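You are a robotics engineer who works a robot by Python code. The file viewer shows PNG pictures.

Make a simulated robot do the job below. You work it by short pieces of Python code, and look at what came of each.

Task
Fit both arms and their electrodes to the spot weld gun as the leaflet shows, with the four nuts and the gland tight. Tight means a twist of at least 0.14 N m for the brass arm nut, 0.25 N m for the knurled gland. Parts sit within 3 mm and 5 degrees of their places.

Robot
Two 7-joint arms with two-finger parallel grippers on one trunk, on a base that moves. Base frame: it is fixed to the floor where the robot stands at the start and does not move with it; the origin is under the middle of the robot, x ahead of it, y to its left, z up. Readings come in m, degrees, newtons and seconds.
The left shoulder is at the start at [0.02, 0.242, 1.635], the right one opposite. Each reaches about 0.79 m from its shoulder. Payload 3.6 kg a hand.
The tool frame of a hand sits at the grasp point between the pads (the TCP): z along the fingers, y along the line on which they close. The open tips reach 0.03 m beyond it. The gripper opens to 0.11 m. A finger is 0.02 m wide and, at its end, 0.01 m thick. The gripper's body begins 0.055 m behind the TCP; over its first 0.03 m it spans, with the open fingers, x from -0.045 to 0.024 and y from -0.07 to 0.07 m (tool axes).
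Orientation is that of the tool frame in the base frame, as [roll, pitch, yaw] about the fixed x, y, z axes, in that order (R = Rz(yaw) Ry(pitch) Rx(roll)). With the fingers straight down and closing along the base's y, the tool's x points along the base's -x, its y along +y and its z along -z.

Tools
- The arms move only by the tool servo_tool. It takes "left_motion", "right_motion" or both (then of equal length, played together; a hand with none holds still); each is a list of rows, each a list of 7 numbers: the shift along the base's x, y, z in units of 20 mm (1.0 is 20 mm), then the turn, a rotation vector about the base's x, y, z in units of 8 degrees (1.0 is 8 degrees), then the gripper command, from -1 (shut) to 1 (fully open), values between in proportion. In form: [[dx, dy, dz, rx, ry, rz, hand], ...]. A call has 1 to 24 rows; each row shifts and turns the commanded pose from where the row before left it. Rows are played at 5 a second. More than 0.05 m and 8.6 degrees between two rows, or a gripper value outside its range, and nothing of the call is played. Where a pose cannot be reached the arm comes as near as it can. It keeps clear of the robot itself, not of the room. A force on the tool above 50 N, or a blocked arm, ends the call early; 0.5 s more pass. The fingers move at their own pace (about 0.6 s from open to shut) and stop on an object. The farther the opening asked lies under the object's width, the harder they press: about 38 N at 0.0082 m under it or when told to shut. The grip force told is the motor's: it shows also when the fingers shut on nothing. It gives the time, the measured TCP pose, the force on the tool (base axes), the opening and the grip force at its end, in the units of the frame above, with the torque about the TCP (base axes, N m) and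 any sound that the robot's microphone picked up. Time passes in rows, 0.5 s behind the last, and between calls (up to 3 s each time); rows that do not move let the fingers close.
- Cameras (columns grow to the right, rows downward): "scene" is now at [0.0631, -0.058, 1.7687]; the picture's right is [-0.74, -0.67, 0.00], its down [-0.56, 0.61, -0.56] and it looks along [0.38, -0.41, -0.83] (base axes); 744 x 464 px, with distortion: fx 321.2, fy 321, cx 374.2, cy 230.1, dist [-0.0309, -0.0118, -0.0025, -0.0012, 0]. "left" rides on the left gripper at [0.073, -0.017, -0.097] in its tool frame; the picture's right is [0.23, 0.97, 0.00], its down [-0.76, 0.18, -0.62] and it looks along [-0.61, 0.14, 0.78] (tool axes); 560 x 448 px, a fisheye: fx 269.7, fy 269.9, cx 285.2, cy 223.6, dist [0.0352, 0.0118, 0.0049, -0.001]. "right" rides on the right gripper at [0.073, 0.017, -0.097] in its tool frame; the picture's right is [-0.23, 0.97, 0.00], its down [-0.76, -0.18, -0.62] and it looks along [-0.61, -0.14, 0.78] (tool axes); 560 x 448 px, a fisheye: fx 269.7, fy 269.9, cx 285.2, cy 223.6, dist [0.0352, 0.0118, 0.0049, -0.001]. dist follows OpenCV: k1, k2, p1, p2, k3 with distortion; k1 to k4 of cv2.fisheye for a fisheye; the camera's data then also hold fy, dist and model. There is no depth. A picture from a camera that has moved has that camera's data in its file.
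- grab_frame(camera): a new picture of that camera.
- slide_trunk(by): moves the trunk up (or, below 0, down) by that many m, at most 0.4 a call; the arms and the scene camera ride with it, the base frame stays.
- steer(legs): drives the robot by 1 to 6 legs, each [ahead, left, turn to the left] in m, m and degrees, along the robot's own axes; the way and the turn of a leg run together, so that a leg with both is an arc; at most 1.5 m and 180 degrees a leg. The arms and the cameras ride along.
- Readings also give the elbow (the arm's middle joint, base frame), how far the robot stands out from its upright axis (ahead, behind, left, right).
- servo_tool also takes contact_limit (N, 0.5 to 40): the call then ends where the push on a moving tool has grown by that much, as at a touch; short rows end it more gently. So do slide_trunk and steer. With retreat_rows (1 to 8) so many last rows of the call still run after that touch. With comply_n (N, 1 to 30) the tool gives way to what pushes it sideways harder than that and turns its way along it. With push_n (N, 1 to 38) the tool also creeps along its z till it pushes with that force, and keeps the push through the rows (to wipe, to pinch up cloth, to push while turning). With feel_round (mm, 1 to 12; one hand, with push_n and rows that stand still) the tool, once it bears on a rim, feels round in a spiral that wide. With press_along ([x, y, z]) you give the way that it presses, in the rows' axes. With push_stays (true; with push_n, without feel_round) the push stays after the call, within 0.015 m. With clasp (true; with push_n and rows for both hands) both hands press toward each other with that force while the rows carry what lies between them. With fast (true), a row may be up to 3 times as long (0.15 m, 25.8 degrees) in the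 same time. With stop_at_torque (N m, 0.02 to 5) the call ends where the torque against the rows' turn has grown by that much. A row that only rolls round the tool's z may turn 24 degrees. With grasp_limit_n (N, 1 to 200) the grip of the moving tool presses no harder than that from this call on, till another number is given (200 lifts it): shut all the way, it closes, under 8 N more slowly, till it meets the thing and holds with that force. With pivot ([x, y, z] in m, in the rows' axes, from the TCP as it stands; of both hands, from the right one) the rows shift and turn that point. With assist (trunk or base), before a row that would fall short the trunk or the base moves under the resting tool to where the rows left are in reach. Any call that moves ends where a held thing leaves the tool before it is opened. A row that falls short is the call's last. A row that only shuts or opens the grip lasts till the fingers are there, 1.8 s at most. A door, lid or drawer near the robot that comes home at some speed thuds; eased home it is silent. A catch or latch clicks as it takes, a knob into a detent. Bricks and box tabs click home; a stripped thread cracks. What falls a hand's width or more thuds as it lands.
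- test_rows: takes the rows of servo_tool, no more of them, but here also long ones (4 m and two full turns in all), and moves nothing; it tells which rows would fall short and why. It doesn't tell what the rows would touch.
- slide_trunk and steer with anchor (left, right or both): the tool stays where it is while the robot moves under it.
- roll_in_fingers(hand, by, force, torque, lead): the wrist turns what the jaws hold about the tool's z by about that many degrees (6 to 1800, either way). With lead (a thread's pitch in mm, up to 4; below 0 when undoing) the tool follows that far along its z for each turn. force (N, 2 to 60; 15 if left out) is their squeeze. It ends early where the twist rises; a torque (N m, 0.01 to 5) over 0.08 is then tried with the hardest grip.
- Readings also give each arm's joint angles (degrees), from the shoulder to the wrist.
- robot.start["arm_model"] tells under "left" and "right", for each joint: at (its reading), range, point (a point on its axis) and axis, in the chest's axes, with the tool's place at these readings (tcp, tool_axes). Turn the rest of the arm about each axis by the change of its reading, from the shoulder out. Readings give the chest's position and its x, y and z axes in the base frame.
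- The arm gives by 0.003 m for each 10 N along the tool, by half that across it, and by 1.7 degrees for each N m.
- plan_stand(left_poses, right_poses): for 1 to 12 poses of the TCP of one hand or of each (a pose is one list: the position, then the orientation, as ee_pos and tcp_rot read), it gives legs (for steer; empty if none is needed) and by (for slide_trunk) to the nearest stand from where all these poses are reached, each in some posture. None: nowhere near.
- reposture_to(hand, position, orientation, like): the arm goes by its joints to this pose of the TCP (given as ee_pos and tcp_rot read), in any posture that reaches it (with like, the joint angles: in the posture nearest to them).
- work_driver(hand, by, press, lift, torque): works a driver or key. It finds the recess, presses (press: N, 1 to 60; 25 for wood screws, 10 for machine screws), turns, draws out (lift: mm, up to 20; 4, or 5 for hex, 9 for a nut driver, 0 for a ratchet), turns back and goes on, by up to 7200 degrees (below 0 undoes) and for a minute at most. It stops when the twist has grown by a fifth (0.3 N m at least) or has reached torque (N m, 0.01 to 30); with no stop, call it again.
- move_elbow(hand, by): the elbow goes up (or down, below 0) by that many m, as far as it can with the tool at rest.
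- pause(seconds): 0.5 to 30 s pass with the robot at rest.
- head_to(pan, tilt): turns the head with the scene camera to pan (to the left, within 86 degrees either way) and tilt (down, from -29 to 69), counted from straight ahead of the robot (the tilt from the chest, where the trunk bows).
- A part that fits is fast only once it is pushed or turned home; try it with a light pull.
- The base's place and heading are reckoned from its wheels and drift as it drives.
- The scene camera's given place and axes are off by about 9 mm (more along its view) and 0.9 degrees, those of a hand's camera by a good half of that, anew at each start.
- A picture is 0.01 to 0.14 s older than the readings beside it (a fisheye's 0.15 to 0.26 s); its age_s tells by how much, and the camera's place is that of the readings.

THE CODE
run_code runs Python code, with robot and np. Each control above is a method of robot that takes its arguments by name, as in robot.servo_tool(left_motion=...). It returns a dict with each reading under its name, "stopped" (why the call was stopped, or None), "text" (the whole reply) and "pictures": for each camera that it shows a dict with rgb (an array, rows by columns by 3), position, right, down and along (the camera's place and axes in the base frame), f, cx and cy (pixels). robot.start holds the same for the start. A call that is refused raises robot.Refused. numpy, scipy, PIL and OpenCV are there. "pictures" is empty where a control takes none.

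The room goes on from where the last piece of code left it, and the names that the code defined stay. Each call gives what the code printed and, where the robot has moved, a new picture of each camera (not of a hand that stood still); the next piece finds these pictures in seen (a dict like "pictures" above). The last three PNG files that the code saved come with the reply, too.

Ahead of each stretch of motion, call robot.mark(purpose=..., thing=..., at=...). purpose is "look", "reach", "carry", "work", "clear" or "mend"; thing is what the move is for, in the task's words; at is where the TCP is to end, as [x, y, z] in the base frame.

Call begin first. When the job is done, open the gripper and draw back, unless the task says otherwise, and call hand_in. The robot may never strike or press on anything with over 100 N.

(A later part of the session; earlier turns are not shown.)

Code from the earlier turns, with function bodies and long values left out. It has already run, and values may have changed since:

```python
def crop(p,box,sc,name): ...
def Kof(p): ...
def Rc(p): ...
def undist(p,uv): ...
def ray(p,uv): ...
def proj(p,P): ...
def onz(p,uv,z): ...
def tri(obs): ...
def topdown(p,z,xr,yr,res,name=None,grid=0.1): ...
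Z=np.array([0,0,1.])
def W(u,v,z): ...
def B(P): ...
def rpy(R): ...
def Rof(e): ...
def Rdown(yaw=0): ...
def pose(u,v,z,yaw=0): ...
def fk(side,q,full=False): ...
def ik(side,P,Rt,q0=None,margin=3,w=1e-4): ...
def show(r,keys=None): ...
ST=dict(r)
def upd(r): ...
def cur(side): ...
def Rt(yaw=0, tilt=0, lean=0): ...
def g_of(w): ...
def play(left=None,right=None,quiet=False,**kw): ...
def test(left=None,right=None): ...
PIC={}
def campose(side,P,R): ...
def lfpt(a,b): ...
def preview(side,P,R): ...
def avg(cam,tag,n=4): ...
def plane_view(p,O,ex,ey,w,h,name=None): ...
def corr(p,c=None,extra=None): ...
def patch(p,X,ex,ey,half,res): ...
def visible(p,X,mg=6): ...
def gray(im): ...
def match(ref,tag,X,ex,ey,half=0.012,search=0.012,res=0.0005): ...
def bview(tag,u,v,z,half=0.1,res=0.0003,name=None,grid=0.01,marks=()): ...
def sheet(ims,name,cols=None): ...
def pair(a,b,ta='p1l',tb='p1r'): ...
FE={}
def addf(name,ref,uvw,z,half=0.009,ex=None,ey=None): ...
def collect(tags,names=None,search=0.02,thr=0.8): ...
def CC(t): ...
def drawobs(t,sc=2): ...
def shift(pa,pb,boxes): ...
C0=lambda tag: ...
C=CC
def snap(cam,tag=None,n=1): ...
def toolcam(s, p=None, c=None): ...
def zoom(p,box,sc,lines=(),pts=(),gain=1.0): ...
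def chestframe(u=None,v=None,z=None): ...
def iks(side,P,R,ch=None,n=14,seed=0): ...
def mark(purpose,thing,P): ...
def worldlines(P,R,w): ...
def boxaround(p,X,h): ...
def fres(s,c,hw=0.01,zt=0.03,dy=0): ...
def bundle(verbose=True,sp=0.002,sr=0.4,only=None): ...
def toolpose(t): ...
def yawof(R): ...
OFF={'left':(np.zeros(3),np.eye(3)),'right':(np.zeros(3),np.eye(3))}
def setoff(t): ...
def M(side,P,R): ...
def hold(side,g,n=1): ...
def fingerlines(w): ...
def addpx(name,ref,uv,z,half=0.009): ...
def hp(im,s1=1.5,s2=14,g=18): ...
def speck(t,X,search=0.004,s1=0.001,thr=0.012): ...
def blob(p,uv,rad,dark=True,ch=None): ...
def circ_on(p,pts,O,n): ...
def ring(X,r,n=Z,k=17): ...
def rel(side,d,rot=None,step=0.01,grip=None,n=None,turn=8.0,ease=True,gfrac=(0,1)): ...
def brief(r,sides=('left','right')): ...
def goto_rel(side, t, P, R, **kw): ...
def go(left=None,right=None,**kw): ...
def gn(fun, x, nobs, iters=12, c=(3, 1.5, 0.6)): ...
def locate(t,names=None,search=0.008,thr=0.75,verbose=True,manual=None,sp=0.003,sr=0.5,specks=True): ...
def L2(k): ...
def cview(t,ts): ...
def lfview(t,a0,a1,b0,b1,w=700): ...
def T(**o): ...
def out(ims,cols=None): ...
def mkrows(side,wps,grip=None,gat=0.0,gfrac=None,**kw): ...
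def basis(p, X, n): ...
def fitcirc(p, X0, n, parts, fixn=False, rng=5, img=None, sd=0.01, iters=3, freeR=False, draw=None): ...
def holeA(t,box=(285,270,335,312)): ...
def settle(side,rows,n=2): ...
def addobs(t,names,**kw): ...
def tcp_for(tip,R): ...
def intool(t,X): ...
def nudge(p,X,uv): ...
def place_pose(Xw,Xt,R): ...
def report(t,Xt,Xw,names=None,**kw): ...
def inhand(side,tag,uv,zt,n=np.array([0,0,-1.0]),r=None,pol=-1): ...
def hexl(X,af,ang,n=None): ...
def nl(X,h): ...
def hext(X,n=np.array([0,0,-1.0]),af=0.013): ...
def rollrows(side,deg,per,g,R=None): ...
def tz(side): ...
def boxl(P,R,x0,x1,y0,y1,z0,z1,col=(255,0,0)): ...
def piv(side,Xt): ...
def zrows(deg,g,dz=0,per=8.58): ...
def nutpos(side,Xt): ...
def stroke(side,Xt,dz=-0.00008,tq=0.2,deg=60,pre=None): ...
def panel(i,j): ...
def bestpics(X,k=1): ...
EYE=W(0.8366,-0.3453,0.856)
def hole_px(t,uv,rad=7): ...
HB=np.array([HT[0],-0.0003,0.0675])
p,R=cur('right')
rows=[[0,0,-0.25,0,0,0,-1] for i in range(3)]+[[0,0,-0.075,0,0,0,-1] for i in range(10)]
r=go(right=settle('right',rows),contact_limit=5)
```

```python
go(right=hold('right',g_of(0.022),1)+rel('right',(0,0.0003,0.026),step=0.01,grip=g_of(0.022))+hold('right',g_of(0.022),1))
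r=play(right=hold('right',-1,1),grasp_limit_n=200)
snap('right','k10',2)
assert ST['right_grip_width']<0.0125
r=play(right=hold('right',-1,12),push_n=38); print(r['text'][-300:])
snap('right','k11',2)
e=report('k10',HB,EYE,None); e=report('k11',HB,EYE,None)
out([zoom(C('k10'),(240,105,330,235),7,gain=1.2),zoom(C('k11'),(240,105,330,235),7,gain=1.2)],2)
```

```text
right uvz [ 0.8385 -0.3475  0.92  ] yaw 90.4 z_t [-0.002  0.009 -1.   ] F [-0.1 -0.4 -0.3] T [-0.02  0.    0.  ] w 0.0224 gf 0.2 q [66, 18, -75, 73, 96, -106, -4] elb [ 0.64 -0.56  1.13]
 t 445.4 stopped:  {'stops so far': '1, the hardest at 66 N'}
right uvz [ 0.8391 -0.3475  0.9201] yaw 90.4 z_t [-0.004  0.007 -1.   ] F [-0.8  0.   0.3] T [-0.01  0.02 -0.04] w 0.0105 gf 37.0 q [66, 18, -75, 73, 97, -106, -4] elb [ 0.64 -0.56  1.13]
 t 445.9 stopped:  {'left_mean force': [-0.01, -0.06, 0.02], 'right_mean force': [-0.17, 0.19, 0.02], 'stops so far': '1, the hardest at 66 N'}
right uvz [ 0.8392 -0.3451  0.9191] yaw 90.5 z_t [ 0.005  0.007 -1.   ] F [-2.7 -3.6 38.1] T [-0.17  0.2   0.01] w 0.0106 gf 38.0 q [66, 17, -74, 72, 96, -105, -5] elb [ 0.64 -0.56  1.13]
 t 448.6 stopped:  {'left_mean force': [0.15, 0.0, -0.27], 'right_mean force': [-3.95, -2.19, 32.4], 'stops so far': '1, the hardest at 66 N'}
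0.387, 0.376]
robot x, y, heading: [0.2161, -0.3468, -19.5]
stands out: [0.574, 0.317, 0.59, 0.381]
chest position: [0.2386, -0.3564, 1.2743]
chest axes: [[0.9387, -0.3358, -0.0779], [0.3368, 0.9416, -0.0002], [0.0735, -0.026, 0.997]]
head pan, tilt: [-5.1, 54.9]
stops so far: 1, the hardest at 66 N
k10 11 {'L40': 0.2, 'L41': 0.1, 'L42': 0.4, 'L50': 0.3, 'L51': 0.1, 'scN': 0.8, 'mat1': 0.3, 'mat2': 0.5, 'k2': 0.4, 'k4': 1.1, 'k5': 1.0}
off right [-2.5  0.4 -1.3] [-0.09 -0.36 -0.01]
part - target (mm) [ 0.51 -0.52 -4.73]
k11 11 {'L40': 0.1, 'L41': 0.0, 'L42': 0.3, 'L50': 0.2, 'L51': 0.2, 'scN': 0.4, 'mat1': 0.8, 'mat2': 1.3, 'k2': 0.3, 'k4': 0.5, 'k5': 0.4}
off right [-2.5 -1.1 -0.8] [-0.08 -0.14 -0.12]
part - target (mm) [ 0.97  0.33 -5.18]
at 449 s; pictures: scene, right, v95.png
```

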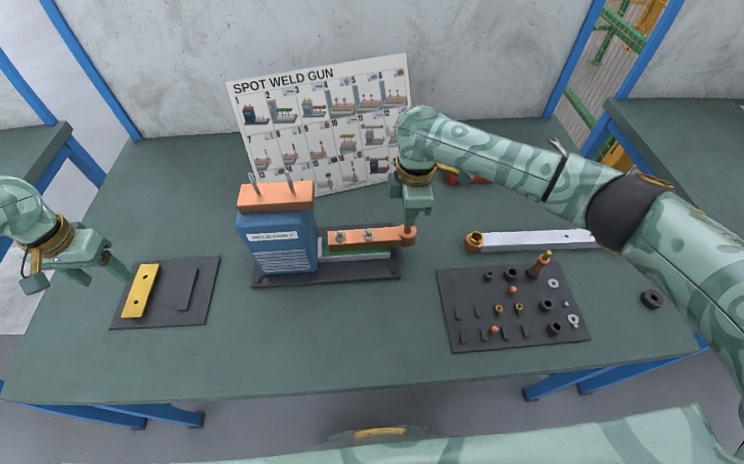

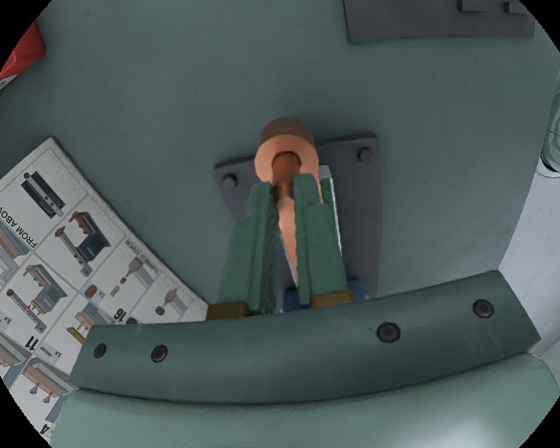

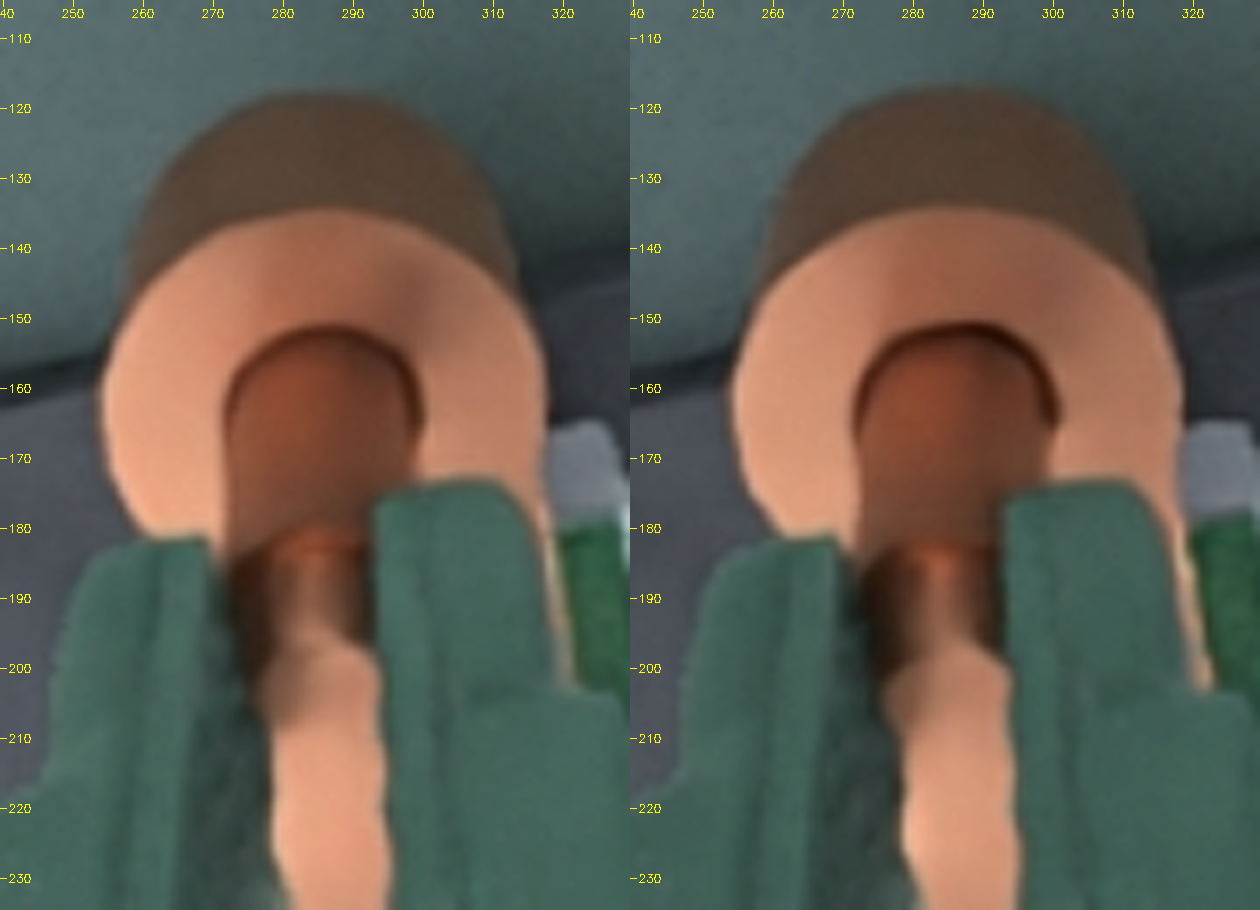

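```python
r=play(right=hold('right',-1,8),push_n=2)
r=play(right=rel('right',(0,0,0.0035),n=3,ease=False)+hold('right',-1,3))
snap('right','k12',2)
e=report('k12',HB,EYE,None)
out([zoom(C('k11'),(240,105,330,235),7,gain=1.2),zoom(C('k12'),(240,105,330,235),7,gain=1.2)],2)
```

```text
right uvz [ 0.8391 -0.3481  0.9202] yaw 90.4 z_t [-0.     0.009 -1.   ] F [-0.4  1.1  1.4] T [ 0.09  0.   -0.01] w 0.0105 gf 38.1 q [66, 18, -74, 73, 96, -106, -4] elb [ 0.64 -0.56  1.13]
 t 450.4 stopped:  {'left_mean force': [0.14, 0.12, -0.05], 'right_mean force': [0.27, 0.02, 6.7], 'stops so far': '1, the hardest at 66 N'}
right uvz [ 0.8391 -0.3469  0.9223] yaw 90.4 z_t [-0.002  0.007 -1.   ] F [-0.1  0.1 -1.7] T [ 0.05  0.06 -0.02] w 0.0105 gf 37.9 q [67, 18, -74, 73, 97, -106, -4] elb [ 0.65 -0.56  1.14]
 t 451.7 stopped:  {'left_mean force': [0.45, 0.14, 0.27], 'right_mean force': [0.07, 0.59, -0.28], 'stops so far': '1, the hardest at 66 N'}
k12 11 {'L40': 0.1, 'L41': 0.0, 'L42': 0.4, 'L50': 0.3, 'L51': 0.2, 'scN': 1.0, 'mat1': 0.1, 'mat2': 0.3, 'k2': 0.8, 'k4': 0.7, 'k5': 0.2}
off right [-2.3  0.  -1.2] [-0.01 -0.2  -0.03]
part - target (mm) [ 0.57 -0.31 -2.44]
at 452 s; pictures: scene, right, v96.png
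```

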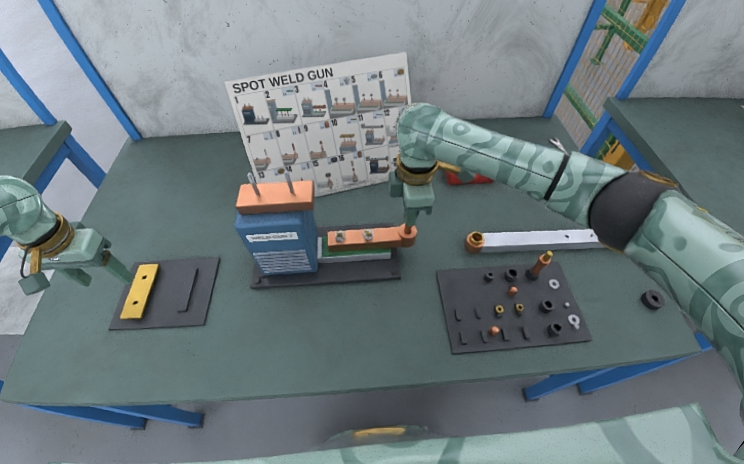

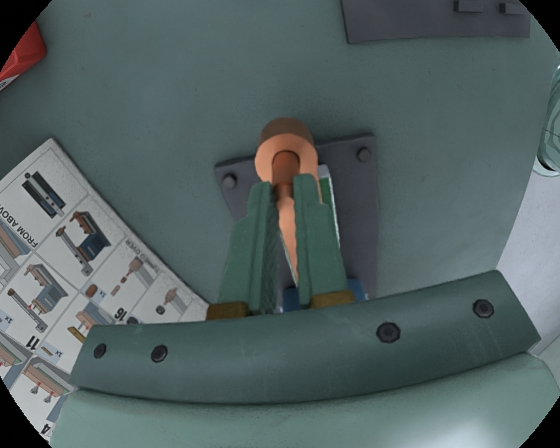

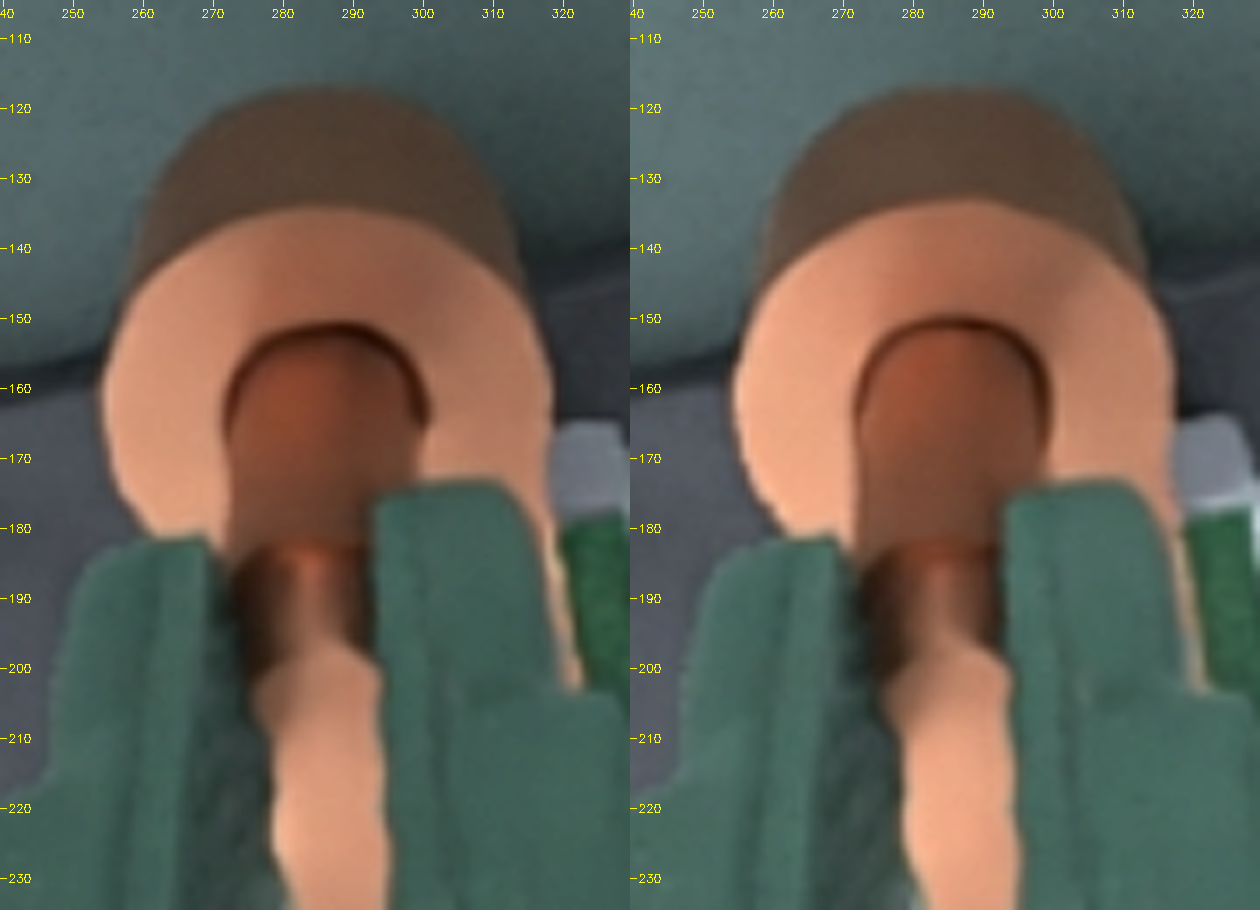

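```python
r=go(right=[[0,0,-0.06,0,0,0,-1] for i in range(6)],contact_limit=4)
a=T(f1=(221.5,28),k1=(455,227),i2=(213,153),h1=(143,154)); print(a)
p,R=cur('right'); mark('clear','lower shank',p+[0,0,0.02])
play(right=hold('right',g_of(0.030),1),quiet=True,grasp_limit_n=200)
Rw=Rt(90,0); XB=W(a[0][0],a[0][1],0.810); Ph=XB+[0,0,0.028+0.012]-W(-0.001,0,-0.001)
rows=mkrows('right',[(p+[0,0,0.022],R),(W(0.79,-0.385,0.945),R),(W(0.645,-0.485,0.885),Rw),(Ph+[0,0,0.012],Rw),(Ph,Rw)],step=0.035)
mark('reach','cap',Ph)
r=go(right=settle('right',rows))
snap('right','m0',2); snap('scene','m0s',2)
OFF['right']=(W(-0.001,0,-0.001),np.eye(3))
out([zoom(C('m0'),(160,20,380,240),4,[ring(XB,0.003),ring(XB-[0,0,0.024],0.008),ring(FE['n3c']['X'],0.004),ring(FE['n4c']['X'],0.004)],gain=1.2),zoom(C('m0s'),(350,190,450,270),8)])
```

```text
right uvz [ 0.839  -0.3475  0.9192] yaw 90.4 z_t [-0.002  0.007 -1.   ] F [-0.4  0.8  1.1] T [ 0.01  0.01 -0.02] w 0.0105 gf 37.4 q [66, 18, -74, 73, 96, -106, -4] elb [ 0.64 -0.56  1.13]
 t 453.3 stopped: stopped in row 6 (right hand): the force on the tool changed by as much as was asked; the  {'stops so far': '1, the hardest at 66 N'}
(array([ 0.6281, -0.4918,  0.8034]), [1.4, 1.9, 7.4, 4.5])
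right uvz [ 0.6292 -0.4917  0.8514] yaw 90.0 z_t [-0. -0. -1.] F [-0.2  0.6  0.1] T [-0.02  0.02 -0.01] w 0.0302 gf 0.1 q [44, 56, -80, 121, 77, -92, 5] elb [ 0.5  -0.74  1.13]
 t 456.6 stopped:  {'left_mean force': [0.34, -0.06, 0.28], 'right_mean force': [0.28, -0.47, -0.92], 'stops so far': '1, the hardest at 66 N'}
at 457 s; pictures: scene, right, v97.png
```

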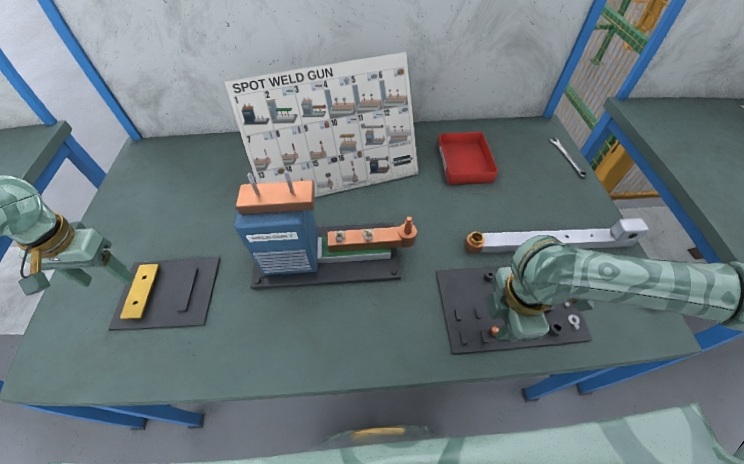

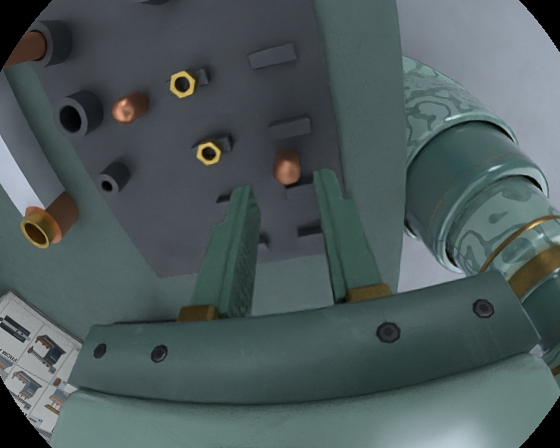

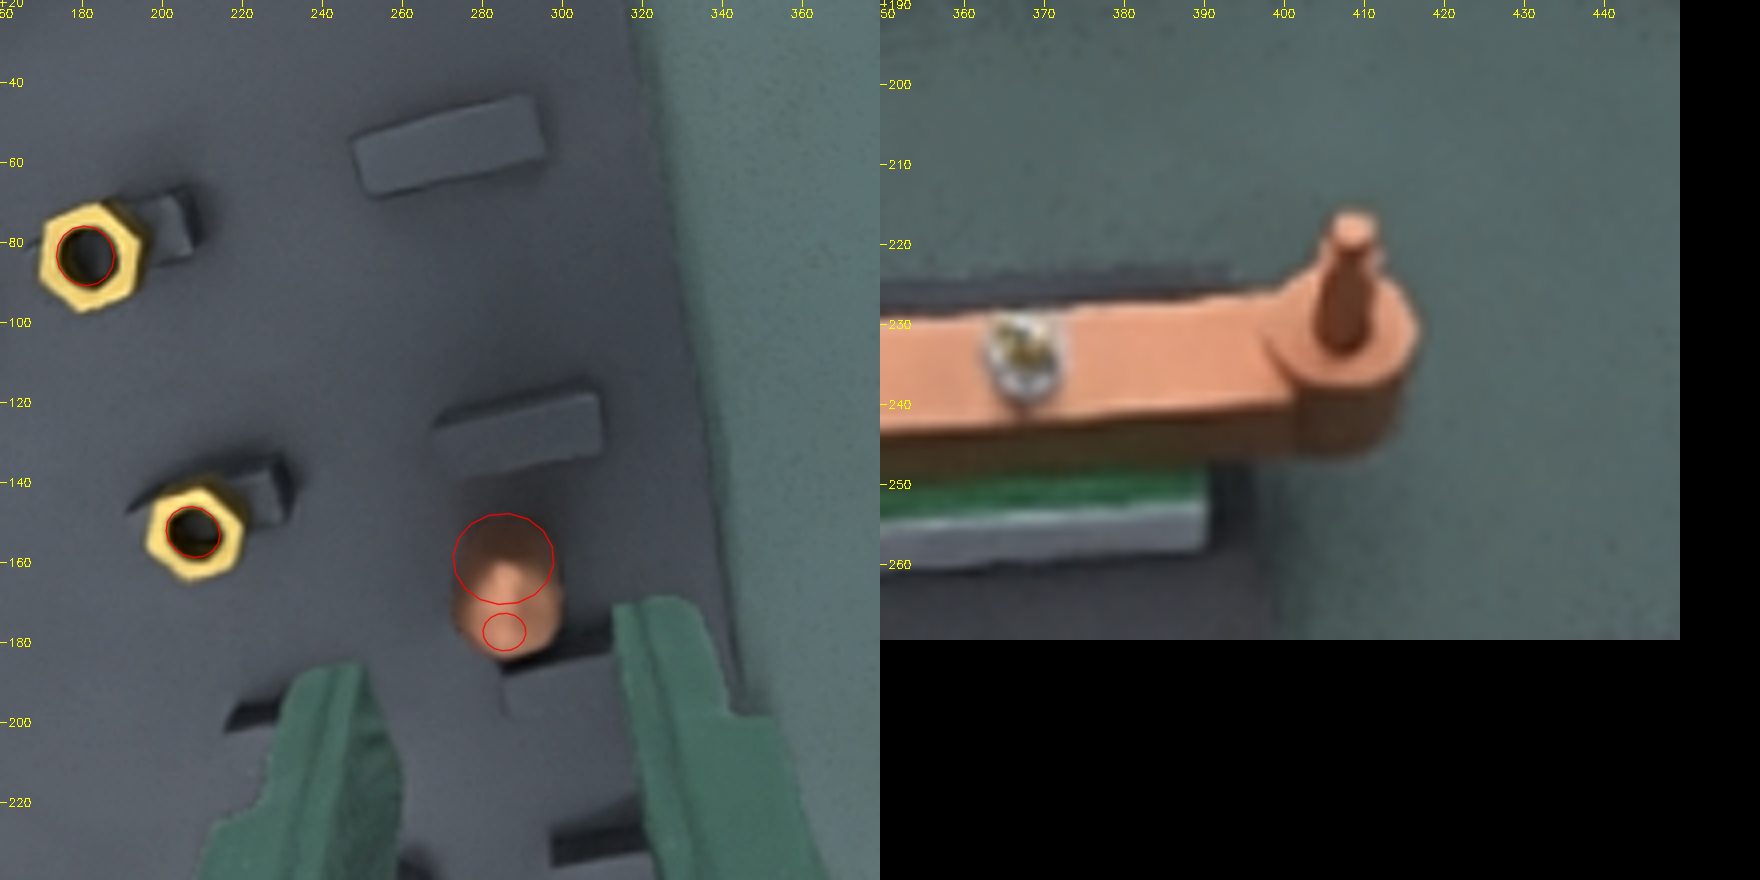

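```python
locate('m0',['mat1','mat2'],sp=0.0015,sr=0.3,manual={'n3c':hole_px('m0',(208.3,152.8),9),'n4c':hole_px('m0',(182,83.5),10)})
def capl(X0,n=Z,h=0.024,hc=0.016):
    return [ring(X0,0.008,n),ring(X0+hc*n,0.008,n),ring(X0+(hc+0.0057)*n,0.0057,n),ring(X0+h*n,0.001,n)]
XB0=W(0.6277,-0.4910,0.786); XA0=W(0.707,-0.553,0.786)
ims=[]
for X,ts in [(XB0,['m0','i1','h1','k0']),(XA0,['m0','i1','h1','k0'])]:
    for t in ts:
        uv=proj(C(t),X+[0,0,0.012]).astype(int); ims.append(zoom(C(t),(uv[0]-32,uv[1]-32,uv[0]+32,uv[1]+32),7,capl(X),gain=1.4))
out(ims,4)
```

```text
m0 2 {'n3c': 0.1, 'n4c': 0.1}
off right [-0.5  0.3  0.5] [ 0.05 -0.05 -0.03]
at 457 s; pictures: v98.png
```

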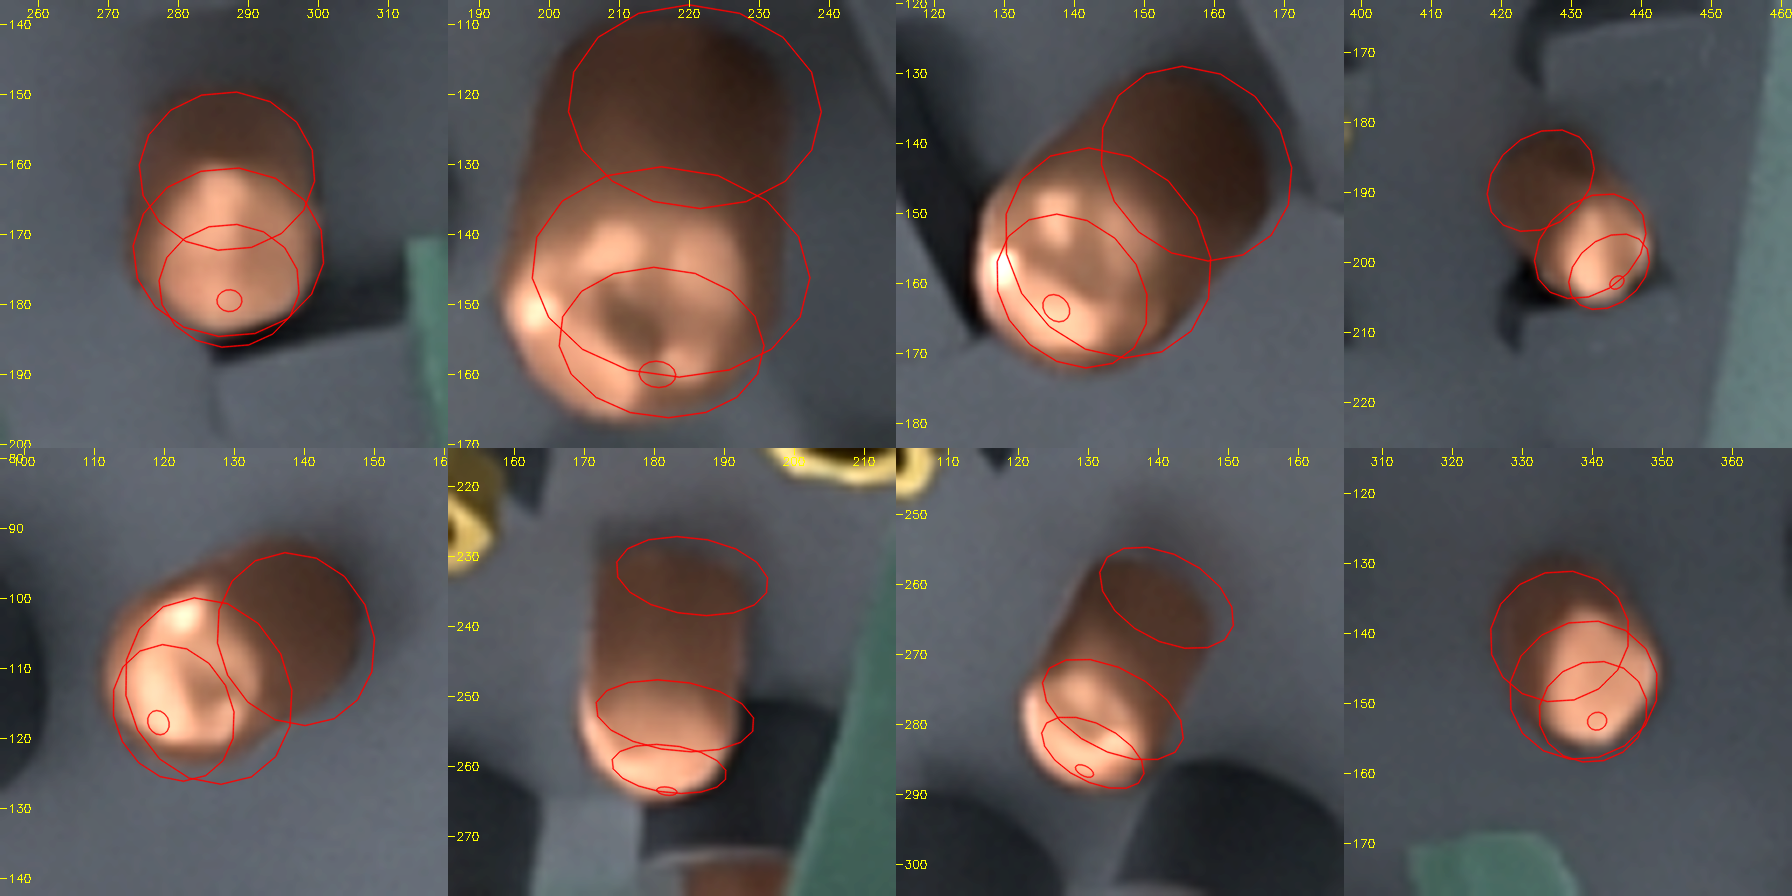

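```python
XB0=W(0.6282,-0.4925,0.787); XA0=W(0.7072,-0.555,0.787)
Pg=XB0+[0,0,0.031]; mark('reach','cap',Pg)
rows=goto_rel('right','m0',Pg,Rw,step=0.008)
r=go(right=settle('right',rows),contact_limit=4)
snap('right','m1',2)
assert not r['stopped']
uv3,uv4=proj(C('m1'),FE['n3c']['X']),proj(C('m1'),FE['n4c']['X'])
locate('m1',['mat1','mat2'],sp=0.0015,sr=0.3,manual={'n3c':hole_px('m1',uv3,11),'n4c':hole_px('m1',uv4,13)})
CB=intool('m1',XB0); print(CB)
assert np.abs(CB[:2]).max()<0.002
r=play(right=hold('right',-1,1),grasp_limit_n=36)
snap('right','m2',2); tc=toolcam('right',PIC['m2'])
out([zoom(C('m1'),(250,160,325,235),9,capl(XB0),gain=1.5),zoom(tc,(250,160,325,235),9,capl(CB*[1,0,1],np.array([0,0,-1.])),gain=1.5)])
```

```text
right uvz [ 0.63   -0.4931  0.818 ] yaw 90.0 z_t [-0. -0. -1.] F [ 0.9  0.4 -0.5] T [ 0.01  0.01 -0.01] w 0.0302 gf 0.1 q [41, 54, -80, 115, 72, -87, 1] elb [ 0.5  -0.73  1.11]
 t 458.6 stopped:  {'left_mean force': [0.37, 0.21, 0.16], 'right_mean force': [0.13, -0.31, -0.45], 'stops so far': '1, the hardest at 66 N'}
m1 2 {'n3c': 0.2, 'n4c': 0.2}
off right [-1.8 -0.4 -1.4] [ 0.02 -0.1  -0.04]
[-0.001   0.0001  0.0296]
right uvz [ 0.6297 -0.4927  0.8179] yaw 89.9 z_t [-0.003 -0.002 -1.   ] F [ 0.8 -0.4  0. ] T [ 0.02 -0.    0.  ] w 0.0147 gf 38.0 q [41, 54, -80, 115, 72, -88, 1] elb [ 0.5  -0.73  1.11]
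 t 459.5 stopped:  {'left_mean force': [0.14, -0.1, -0.05], 'right_mean force': [-0.06, -0.22, -0.02], 'stops so far': '1, the hardest at 66 N'}
at 459 s; pictures: scene, right, v99.png
```

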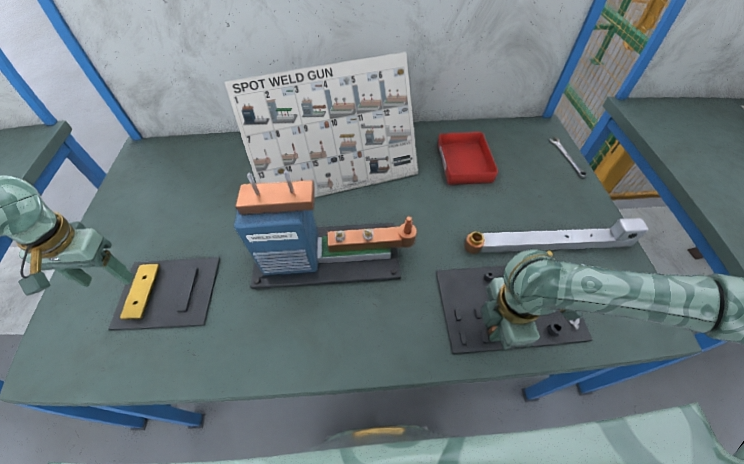

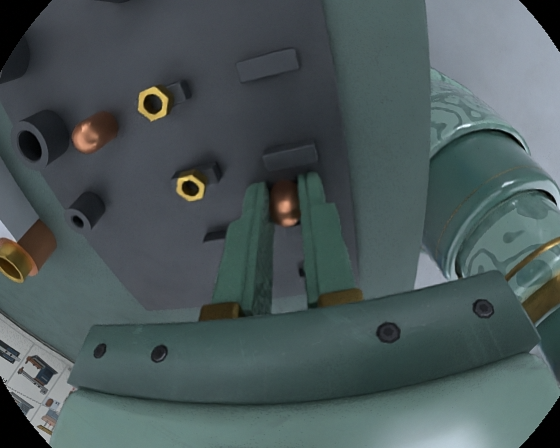

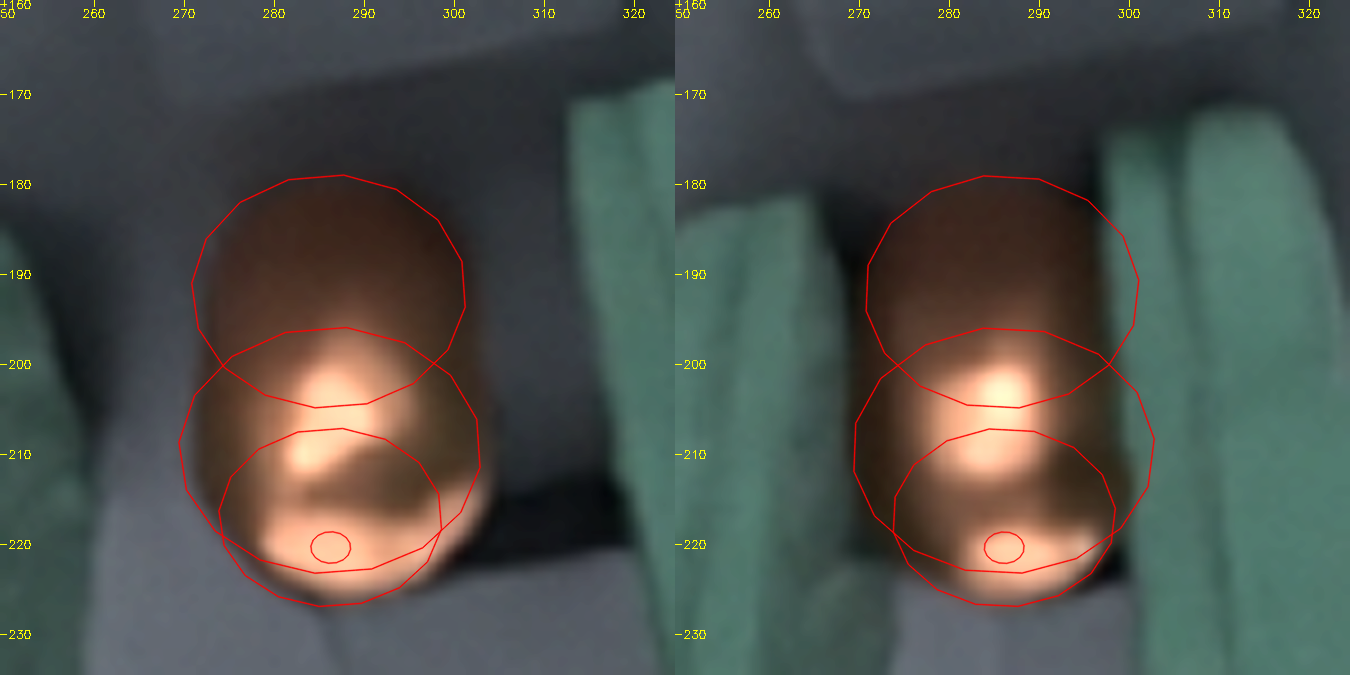

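```python
CB=np.array([-0.001,-0.0004,0.0296]); STOP=EYE+[0,0,0.0437]; Rp=Rt(90,0)
OFF['right']=(W(-0.0023,-0.0002,-0.0012),np.eye(3))
Ph=place_pose(STOP+[0,0,0.009],CB,Rp)-OFF['right'][0]
mark('carry','cap',Ph)
r=go(right=rel('right',(0,0,0.015),step=0.005,ease=False),contact_limit=8)
assert not r['stopped']
p,R=cur('right')
rows=mkrows('right',[(p+W(0.01,0.008,0.04),Rp),(Ph+W(-0.08,-0.06,0.0),Rp),(Ph+W(-0.008,-0.006,0.008),Rp),(Ph,Rp)],step=0.035)
r=go(right=settle('right',rows))
snap('right','m3',2); snap('scene','m3s',2)
e=report('m3',CB,STOP,None)
c=C('m3'); P,R=toolpose('m3')
L=[(ring(EYE,0.0088),(255,0,0)),(ring(EYE,0.02),(255,0,0)),(ring(STOP,0.005),(255,0,0)),(ring(STOP-[0,0,0.01],0.008),(255,0,0)),(ring(P+R@CB,0.008),(0,255,0))]
out([zoom(c,(240,115,330,235),7,gain=1.3),zoom(c,(240,115,330,235),7,L,gain=1.3)],2)
```

```text
right uvz [ 0.6281 -0.4931  0.833 ] yaw 89.9 z_t [-0.003 -0.002 -1.   ] F [ 0.6 -0.4  0.4] T [-0.02  0.02 -0.01] w 0.0147 gf 38.1 q [42, 55, -80, 118, 74, -90, 3] elb [ 0.5  -0.73  1.12]
 t 460.5 stopped:  {'stops so far': '1, the hardest at 66 N'}
right uvz [ 0.8384 -0.3457  0.9396] yaw 89.9 z_t [ 0.002 -0.005 -1.   ] F [-0.1 -0.6 -0.5] T [-0.01 -0.03  0.  ] w 0.0147 gf 37.8 q [69, 18, -76, 75, 99, -109, -1] elb [ 0.65 -0.56  1.15]
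 t 463.0 stopped:  {'left_mean force': [-0.08, -0.15, -0.49], 'right_mean force': [0.65, 0.32, -0.7], 'stops so far': '1, the hardest at 66 N'}
m3 12 {'L20': 0.3, 'L40': 0.1, 'L41': 0.1, 'L42': 0.4, 'L50': 0.1, 'L51': 0.1, 'scN': 1.0, 'mat1': 0.2, 'mat2': 0.2, 'k2': 0.6, 'k3': 2.3, 'k4': 0.6}
off right [-3.1 -0.1 -1.5] [-0.    0.15  0.02]
part - target (mm) [-0.91  0.35  8.83]
at 463 s; pictures: scene, right, v100.png
```

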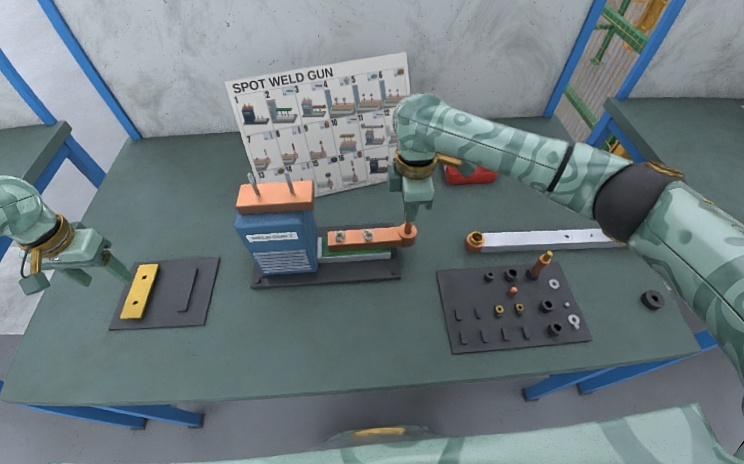

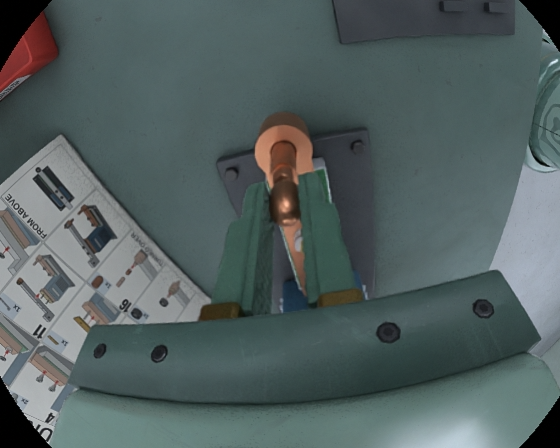

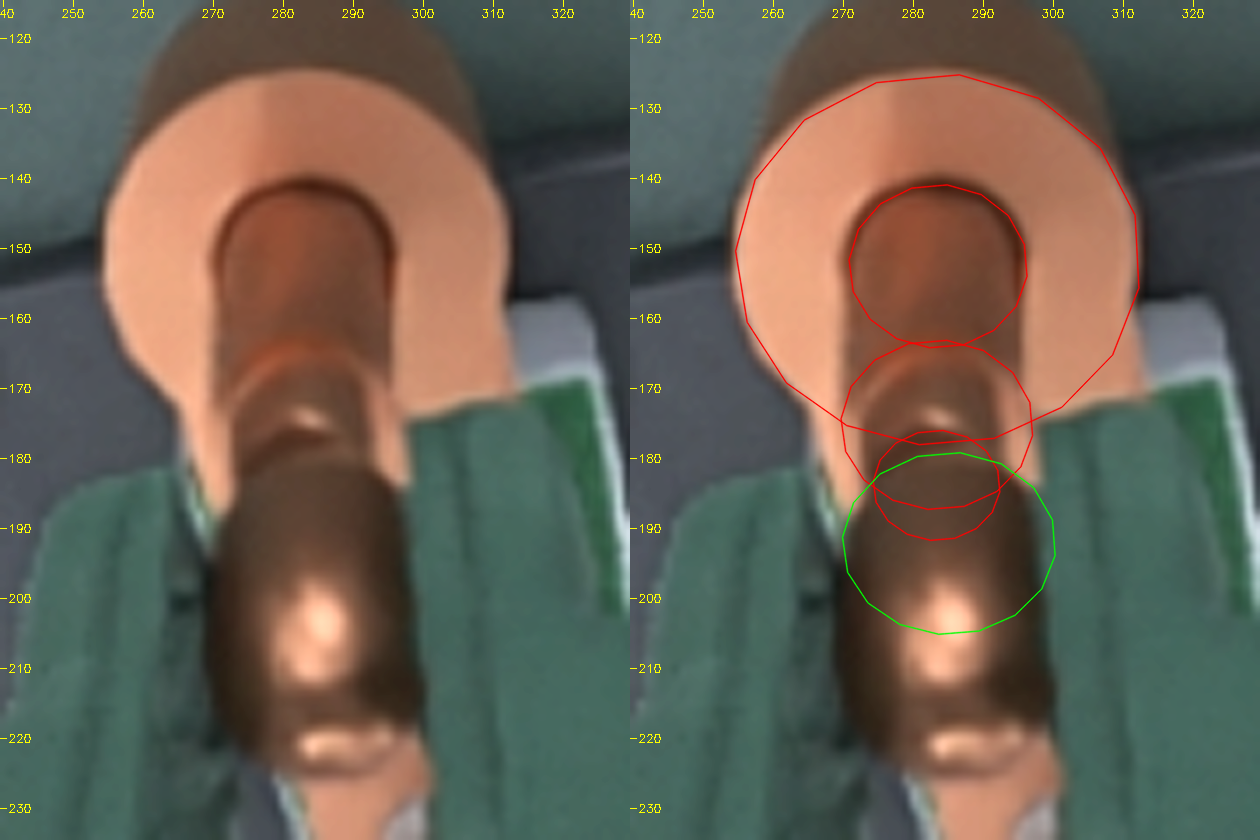

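```python
p,R=cur('right'); mark('carry','cap',p+W(0.0009,-0.0004,-0.019))
rows=rel('right',(0.0009,-0.0004,-0.004),n=1,ease=False)+[[0,0,-0.075,0,0,0,-1] for i in range(14)]
r=go(right=settle('right',rows),contact_limit=3.5)
snap('right','m4',2)
e=report('m4',CB,STOP,None)
c=C('m4'); P,R=toolpose('m4')
L=[(ring(EYE,0.0088),(255,0,0)),(ring(EYE,0.02),(255,0,0)),(ring(STOP-[0,0,0.01],0.008),(255,0,0)),(ring(P+R@CB,0.008),(0,255,0))]
out([zoom(c,(240,115,330,235),7,gain=1.3),zoom(c,(240,115,330,235),7,L,gain=1.3)],2)
```

```text
right uvz [ 0.8396 -0.3467  0.9285] yaw 89.9 z_t [ 0.002 -0.005 -1.   ] F [-0.9 -0.4 -1.2] T [0.02 0.03 0.01] w 0.0147 gf 38.0 q [68, 18, -75, 74, 98, -107, -2] elb [ 0.65 -0.56  1.14]
 t 465.1 stopped: stopped in row 8 (right hand): the force on the tool changed by as much as was asked; the  {'stops so far': '1, the hardest at 66 N'}
m4 12 {'L40': 0.2, 'L41': 0.1, 'L42': 0.3, 'L50': 0.2, 'L51': 0.1, 'scF': 0.7, 'scN': 0.4, 'mat1': 0.7, 'mat2': 0.4, 'k2': 0.7, 'k4': 0.4, 'k5': 1.5}
off right [-1.6  0.8 -2.1] [ 0.05 -0.02  0.05]
part - target (mm) [ 1.89  0.23 -2.94]
at 465 s; pictures: scene, right, v101.png
```

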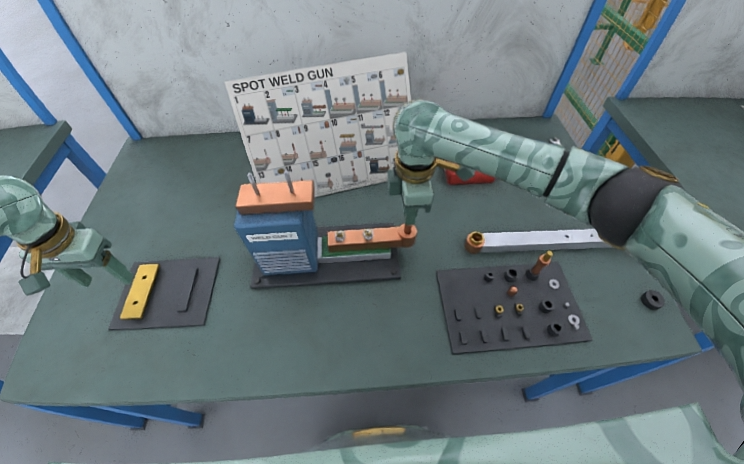

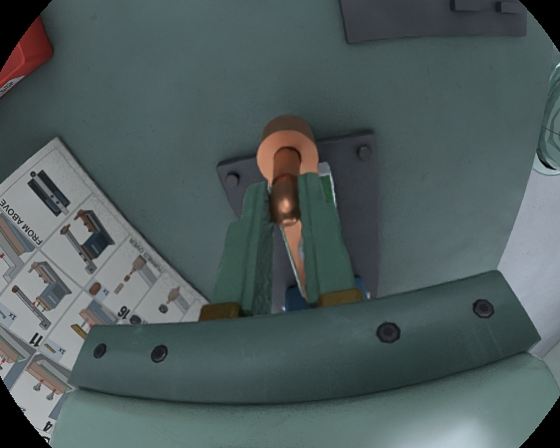

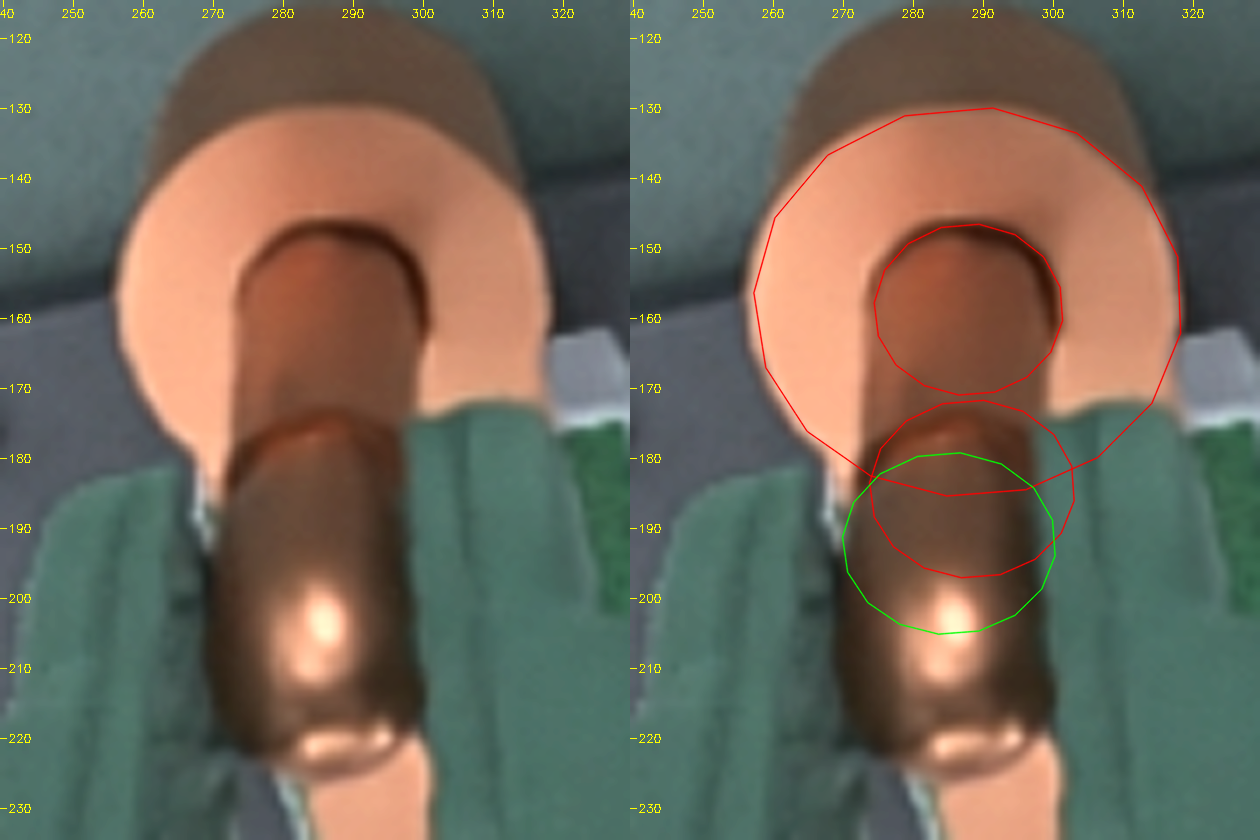

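```python
rows=rel('right',(-0.0016,-0.0003,0),n=1,ease=False)+hold('right',-1,1)+[[0,0,-0.05,0,0,0,-1] for i in range(9)]
r=go(right=settle('right',rows),contact_limit=3.5); print(r['text'][-300:])
snap('right','m5',2)
e=report('m5',CB,STOP,None)
c=C('m5'); P,R=toolpose('m5')
L=[(ring(EYE,0.0088),(255,0,0)),(ring(EYE,0.02),(255,0,0)),(ring(STOP-[0,0,0.01],0.008),(255,0,0)),(ring(P+R@CB,0.008),(0,255,0))]
out([zoom(c,(240,115,330,235),7,gain=1.3),zoom(c,(240,115,330,235),7,L,gain=1.3)],2)
```

```text
right uvz [ 0.8384 -0.3459  0.9281] yaw 89.9 z_t [ 0.002 -0.005 -1.   ] F [-0.3  0.6 -0.3] T [-0.04  0.02 -0.03] w 0.0147 gf 38.2 q [68, 18, -76, 74, 98, -107, -2] elb [ 0.65 -0.56  1.14]
 t 466.7 stopped: stopped in row 5 (right hand): the force on the tool changed by as much as was asked; the  {'stops so far': '1, the hardest at 66 N'}
-0.3356, -0.0811], [0.3367, 0.9416, -0.0002], [0.0764, -0.0271, 0.9967]]
head pan, tilt: [-5.1, 54.9]
stops so far: 1, the hardest at 66 N
stopped in row 5 (right hand): the force on the tool changed by as much as was asked; the commanded pose now lies on the row's line, as far along as the tool got
m5 12 {'L40': 0.2, 'L41': 0.1, 'L42': 0.2, 'L50': 0.3, 'L51': 0.2, 'scN': 0.6, 'mat1': 0.6, 'mat2': 0.4, 'k2': 0.7, 'k3': 0.7, 'k4': 0.4, 'k5': 1.4}
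off right [-2.1 -0.4 -1.8] [ 0.03 -0.04 -0.03]
part - target (mm) [ 0.18 -0.2  -3.04]
at 467 s; pictures: scene, v102.png
```

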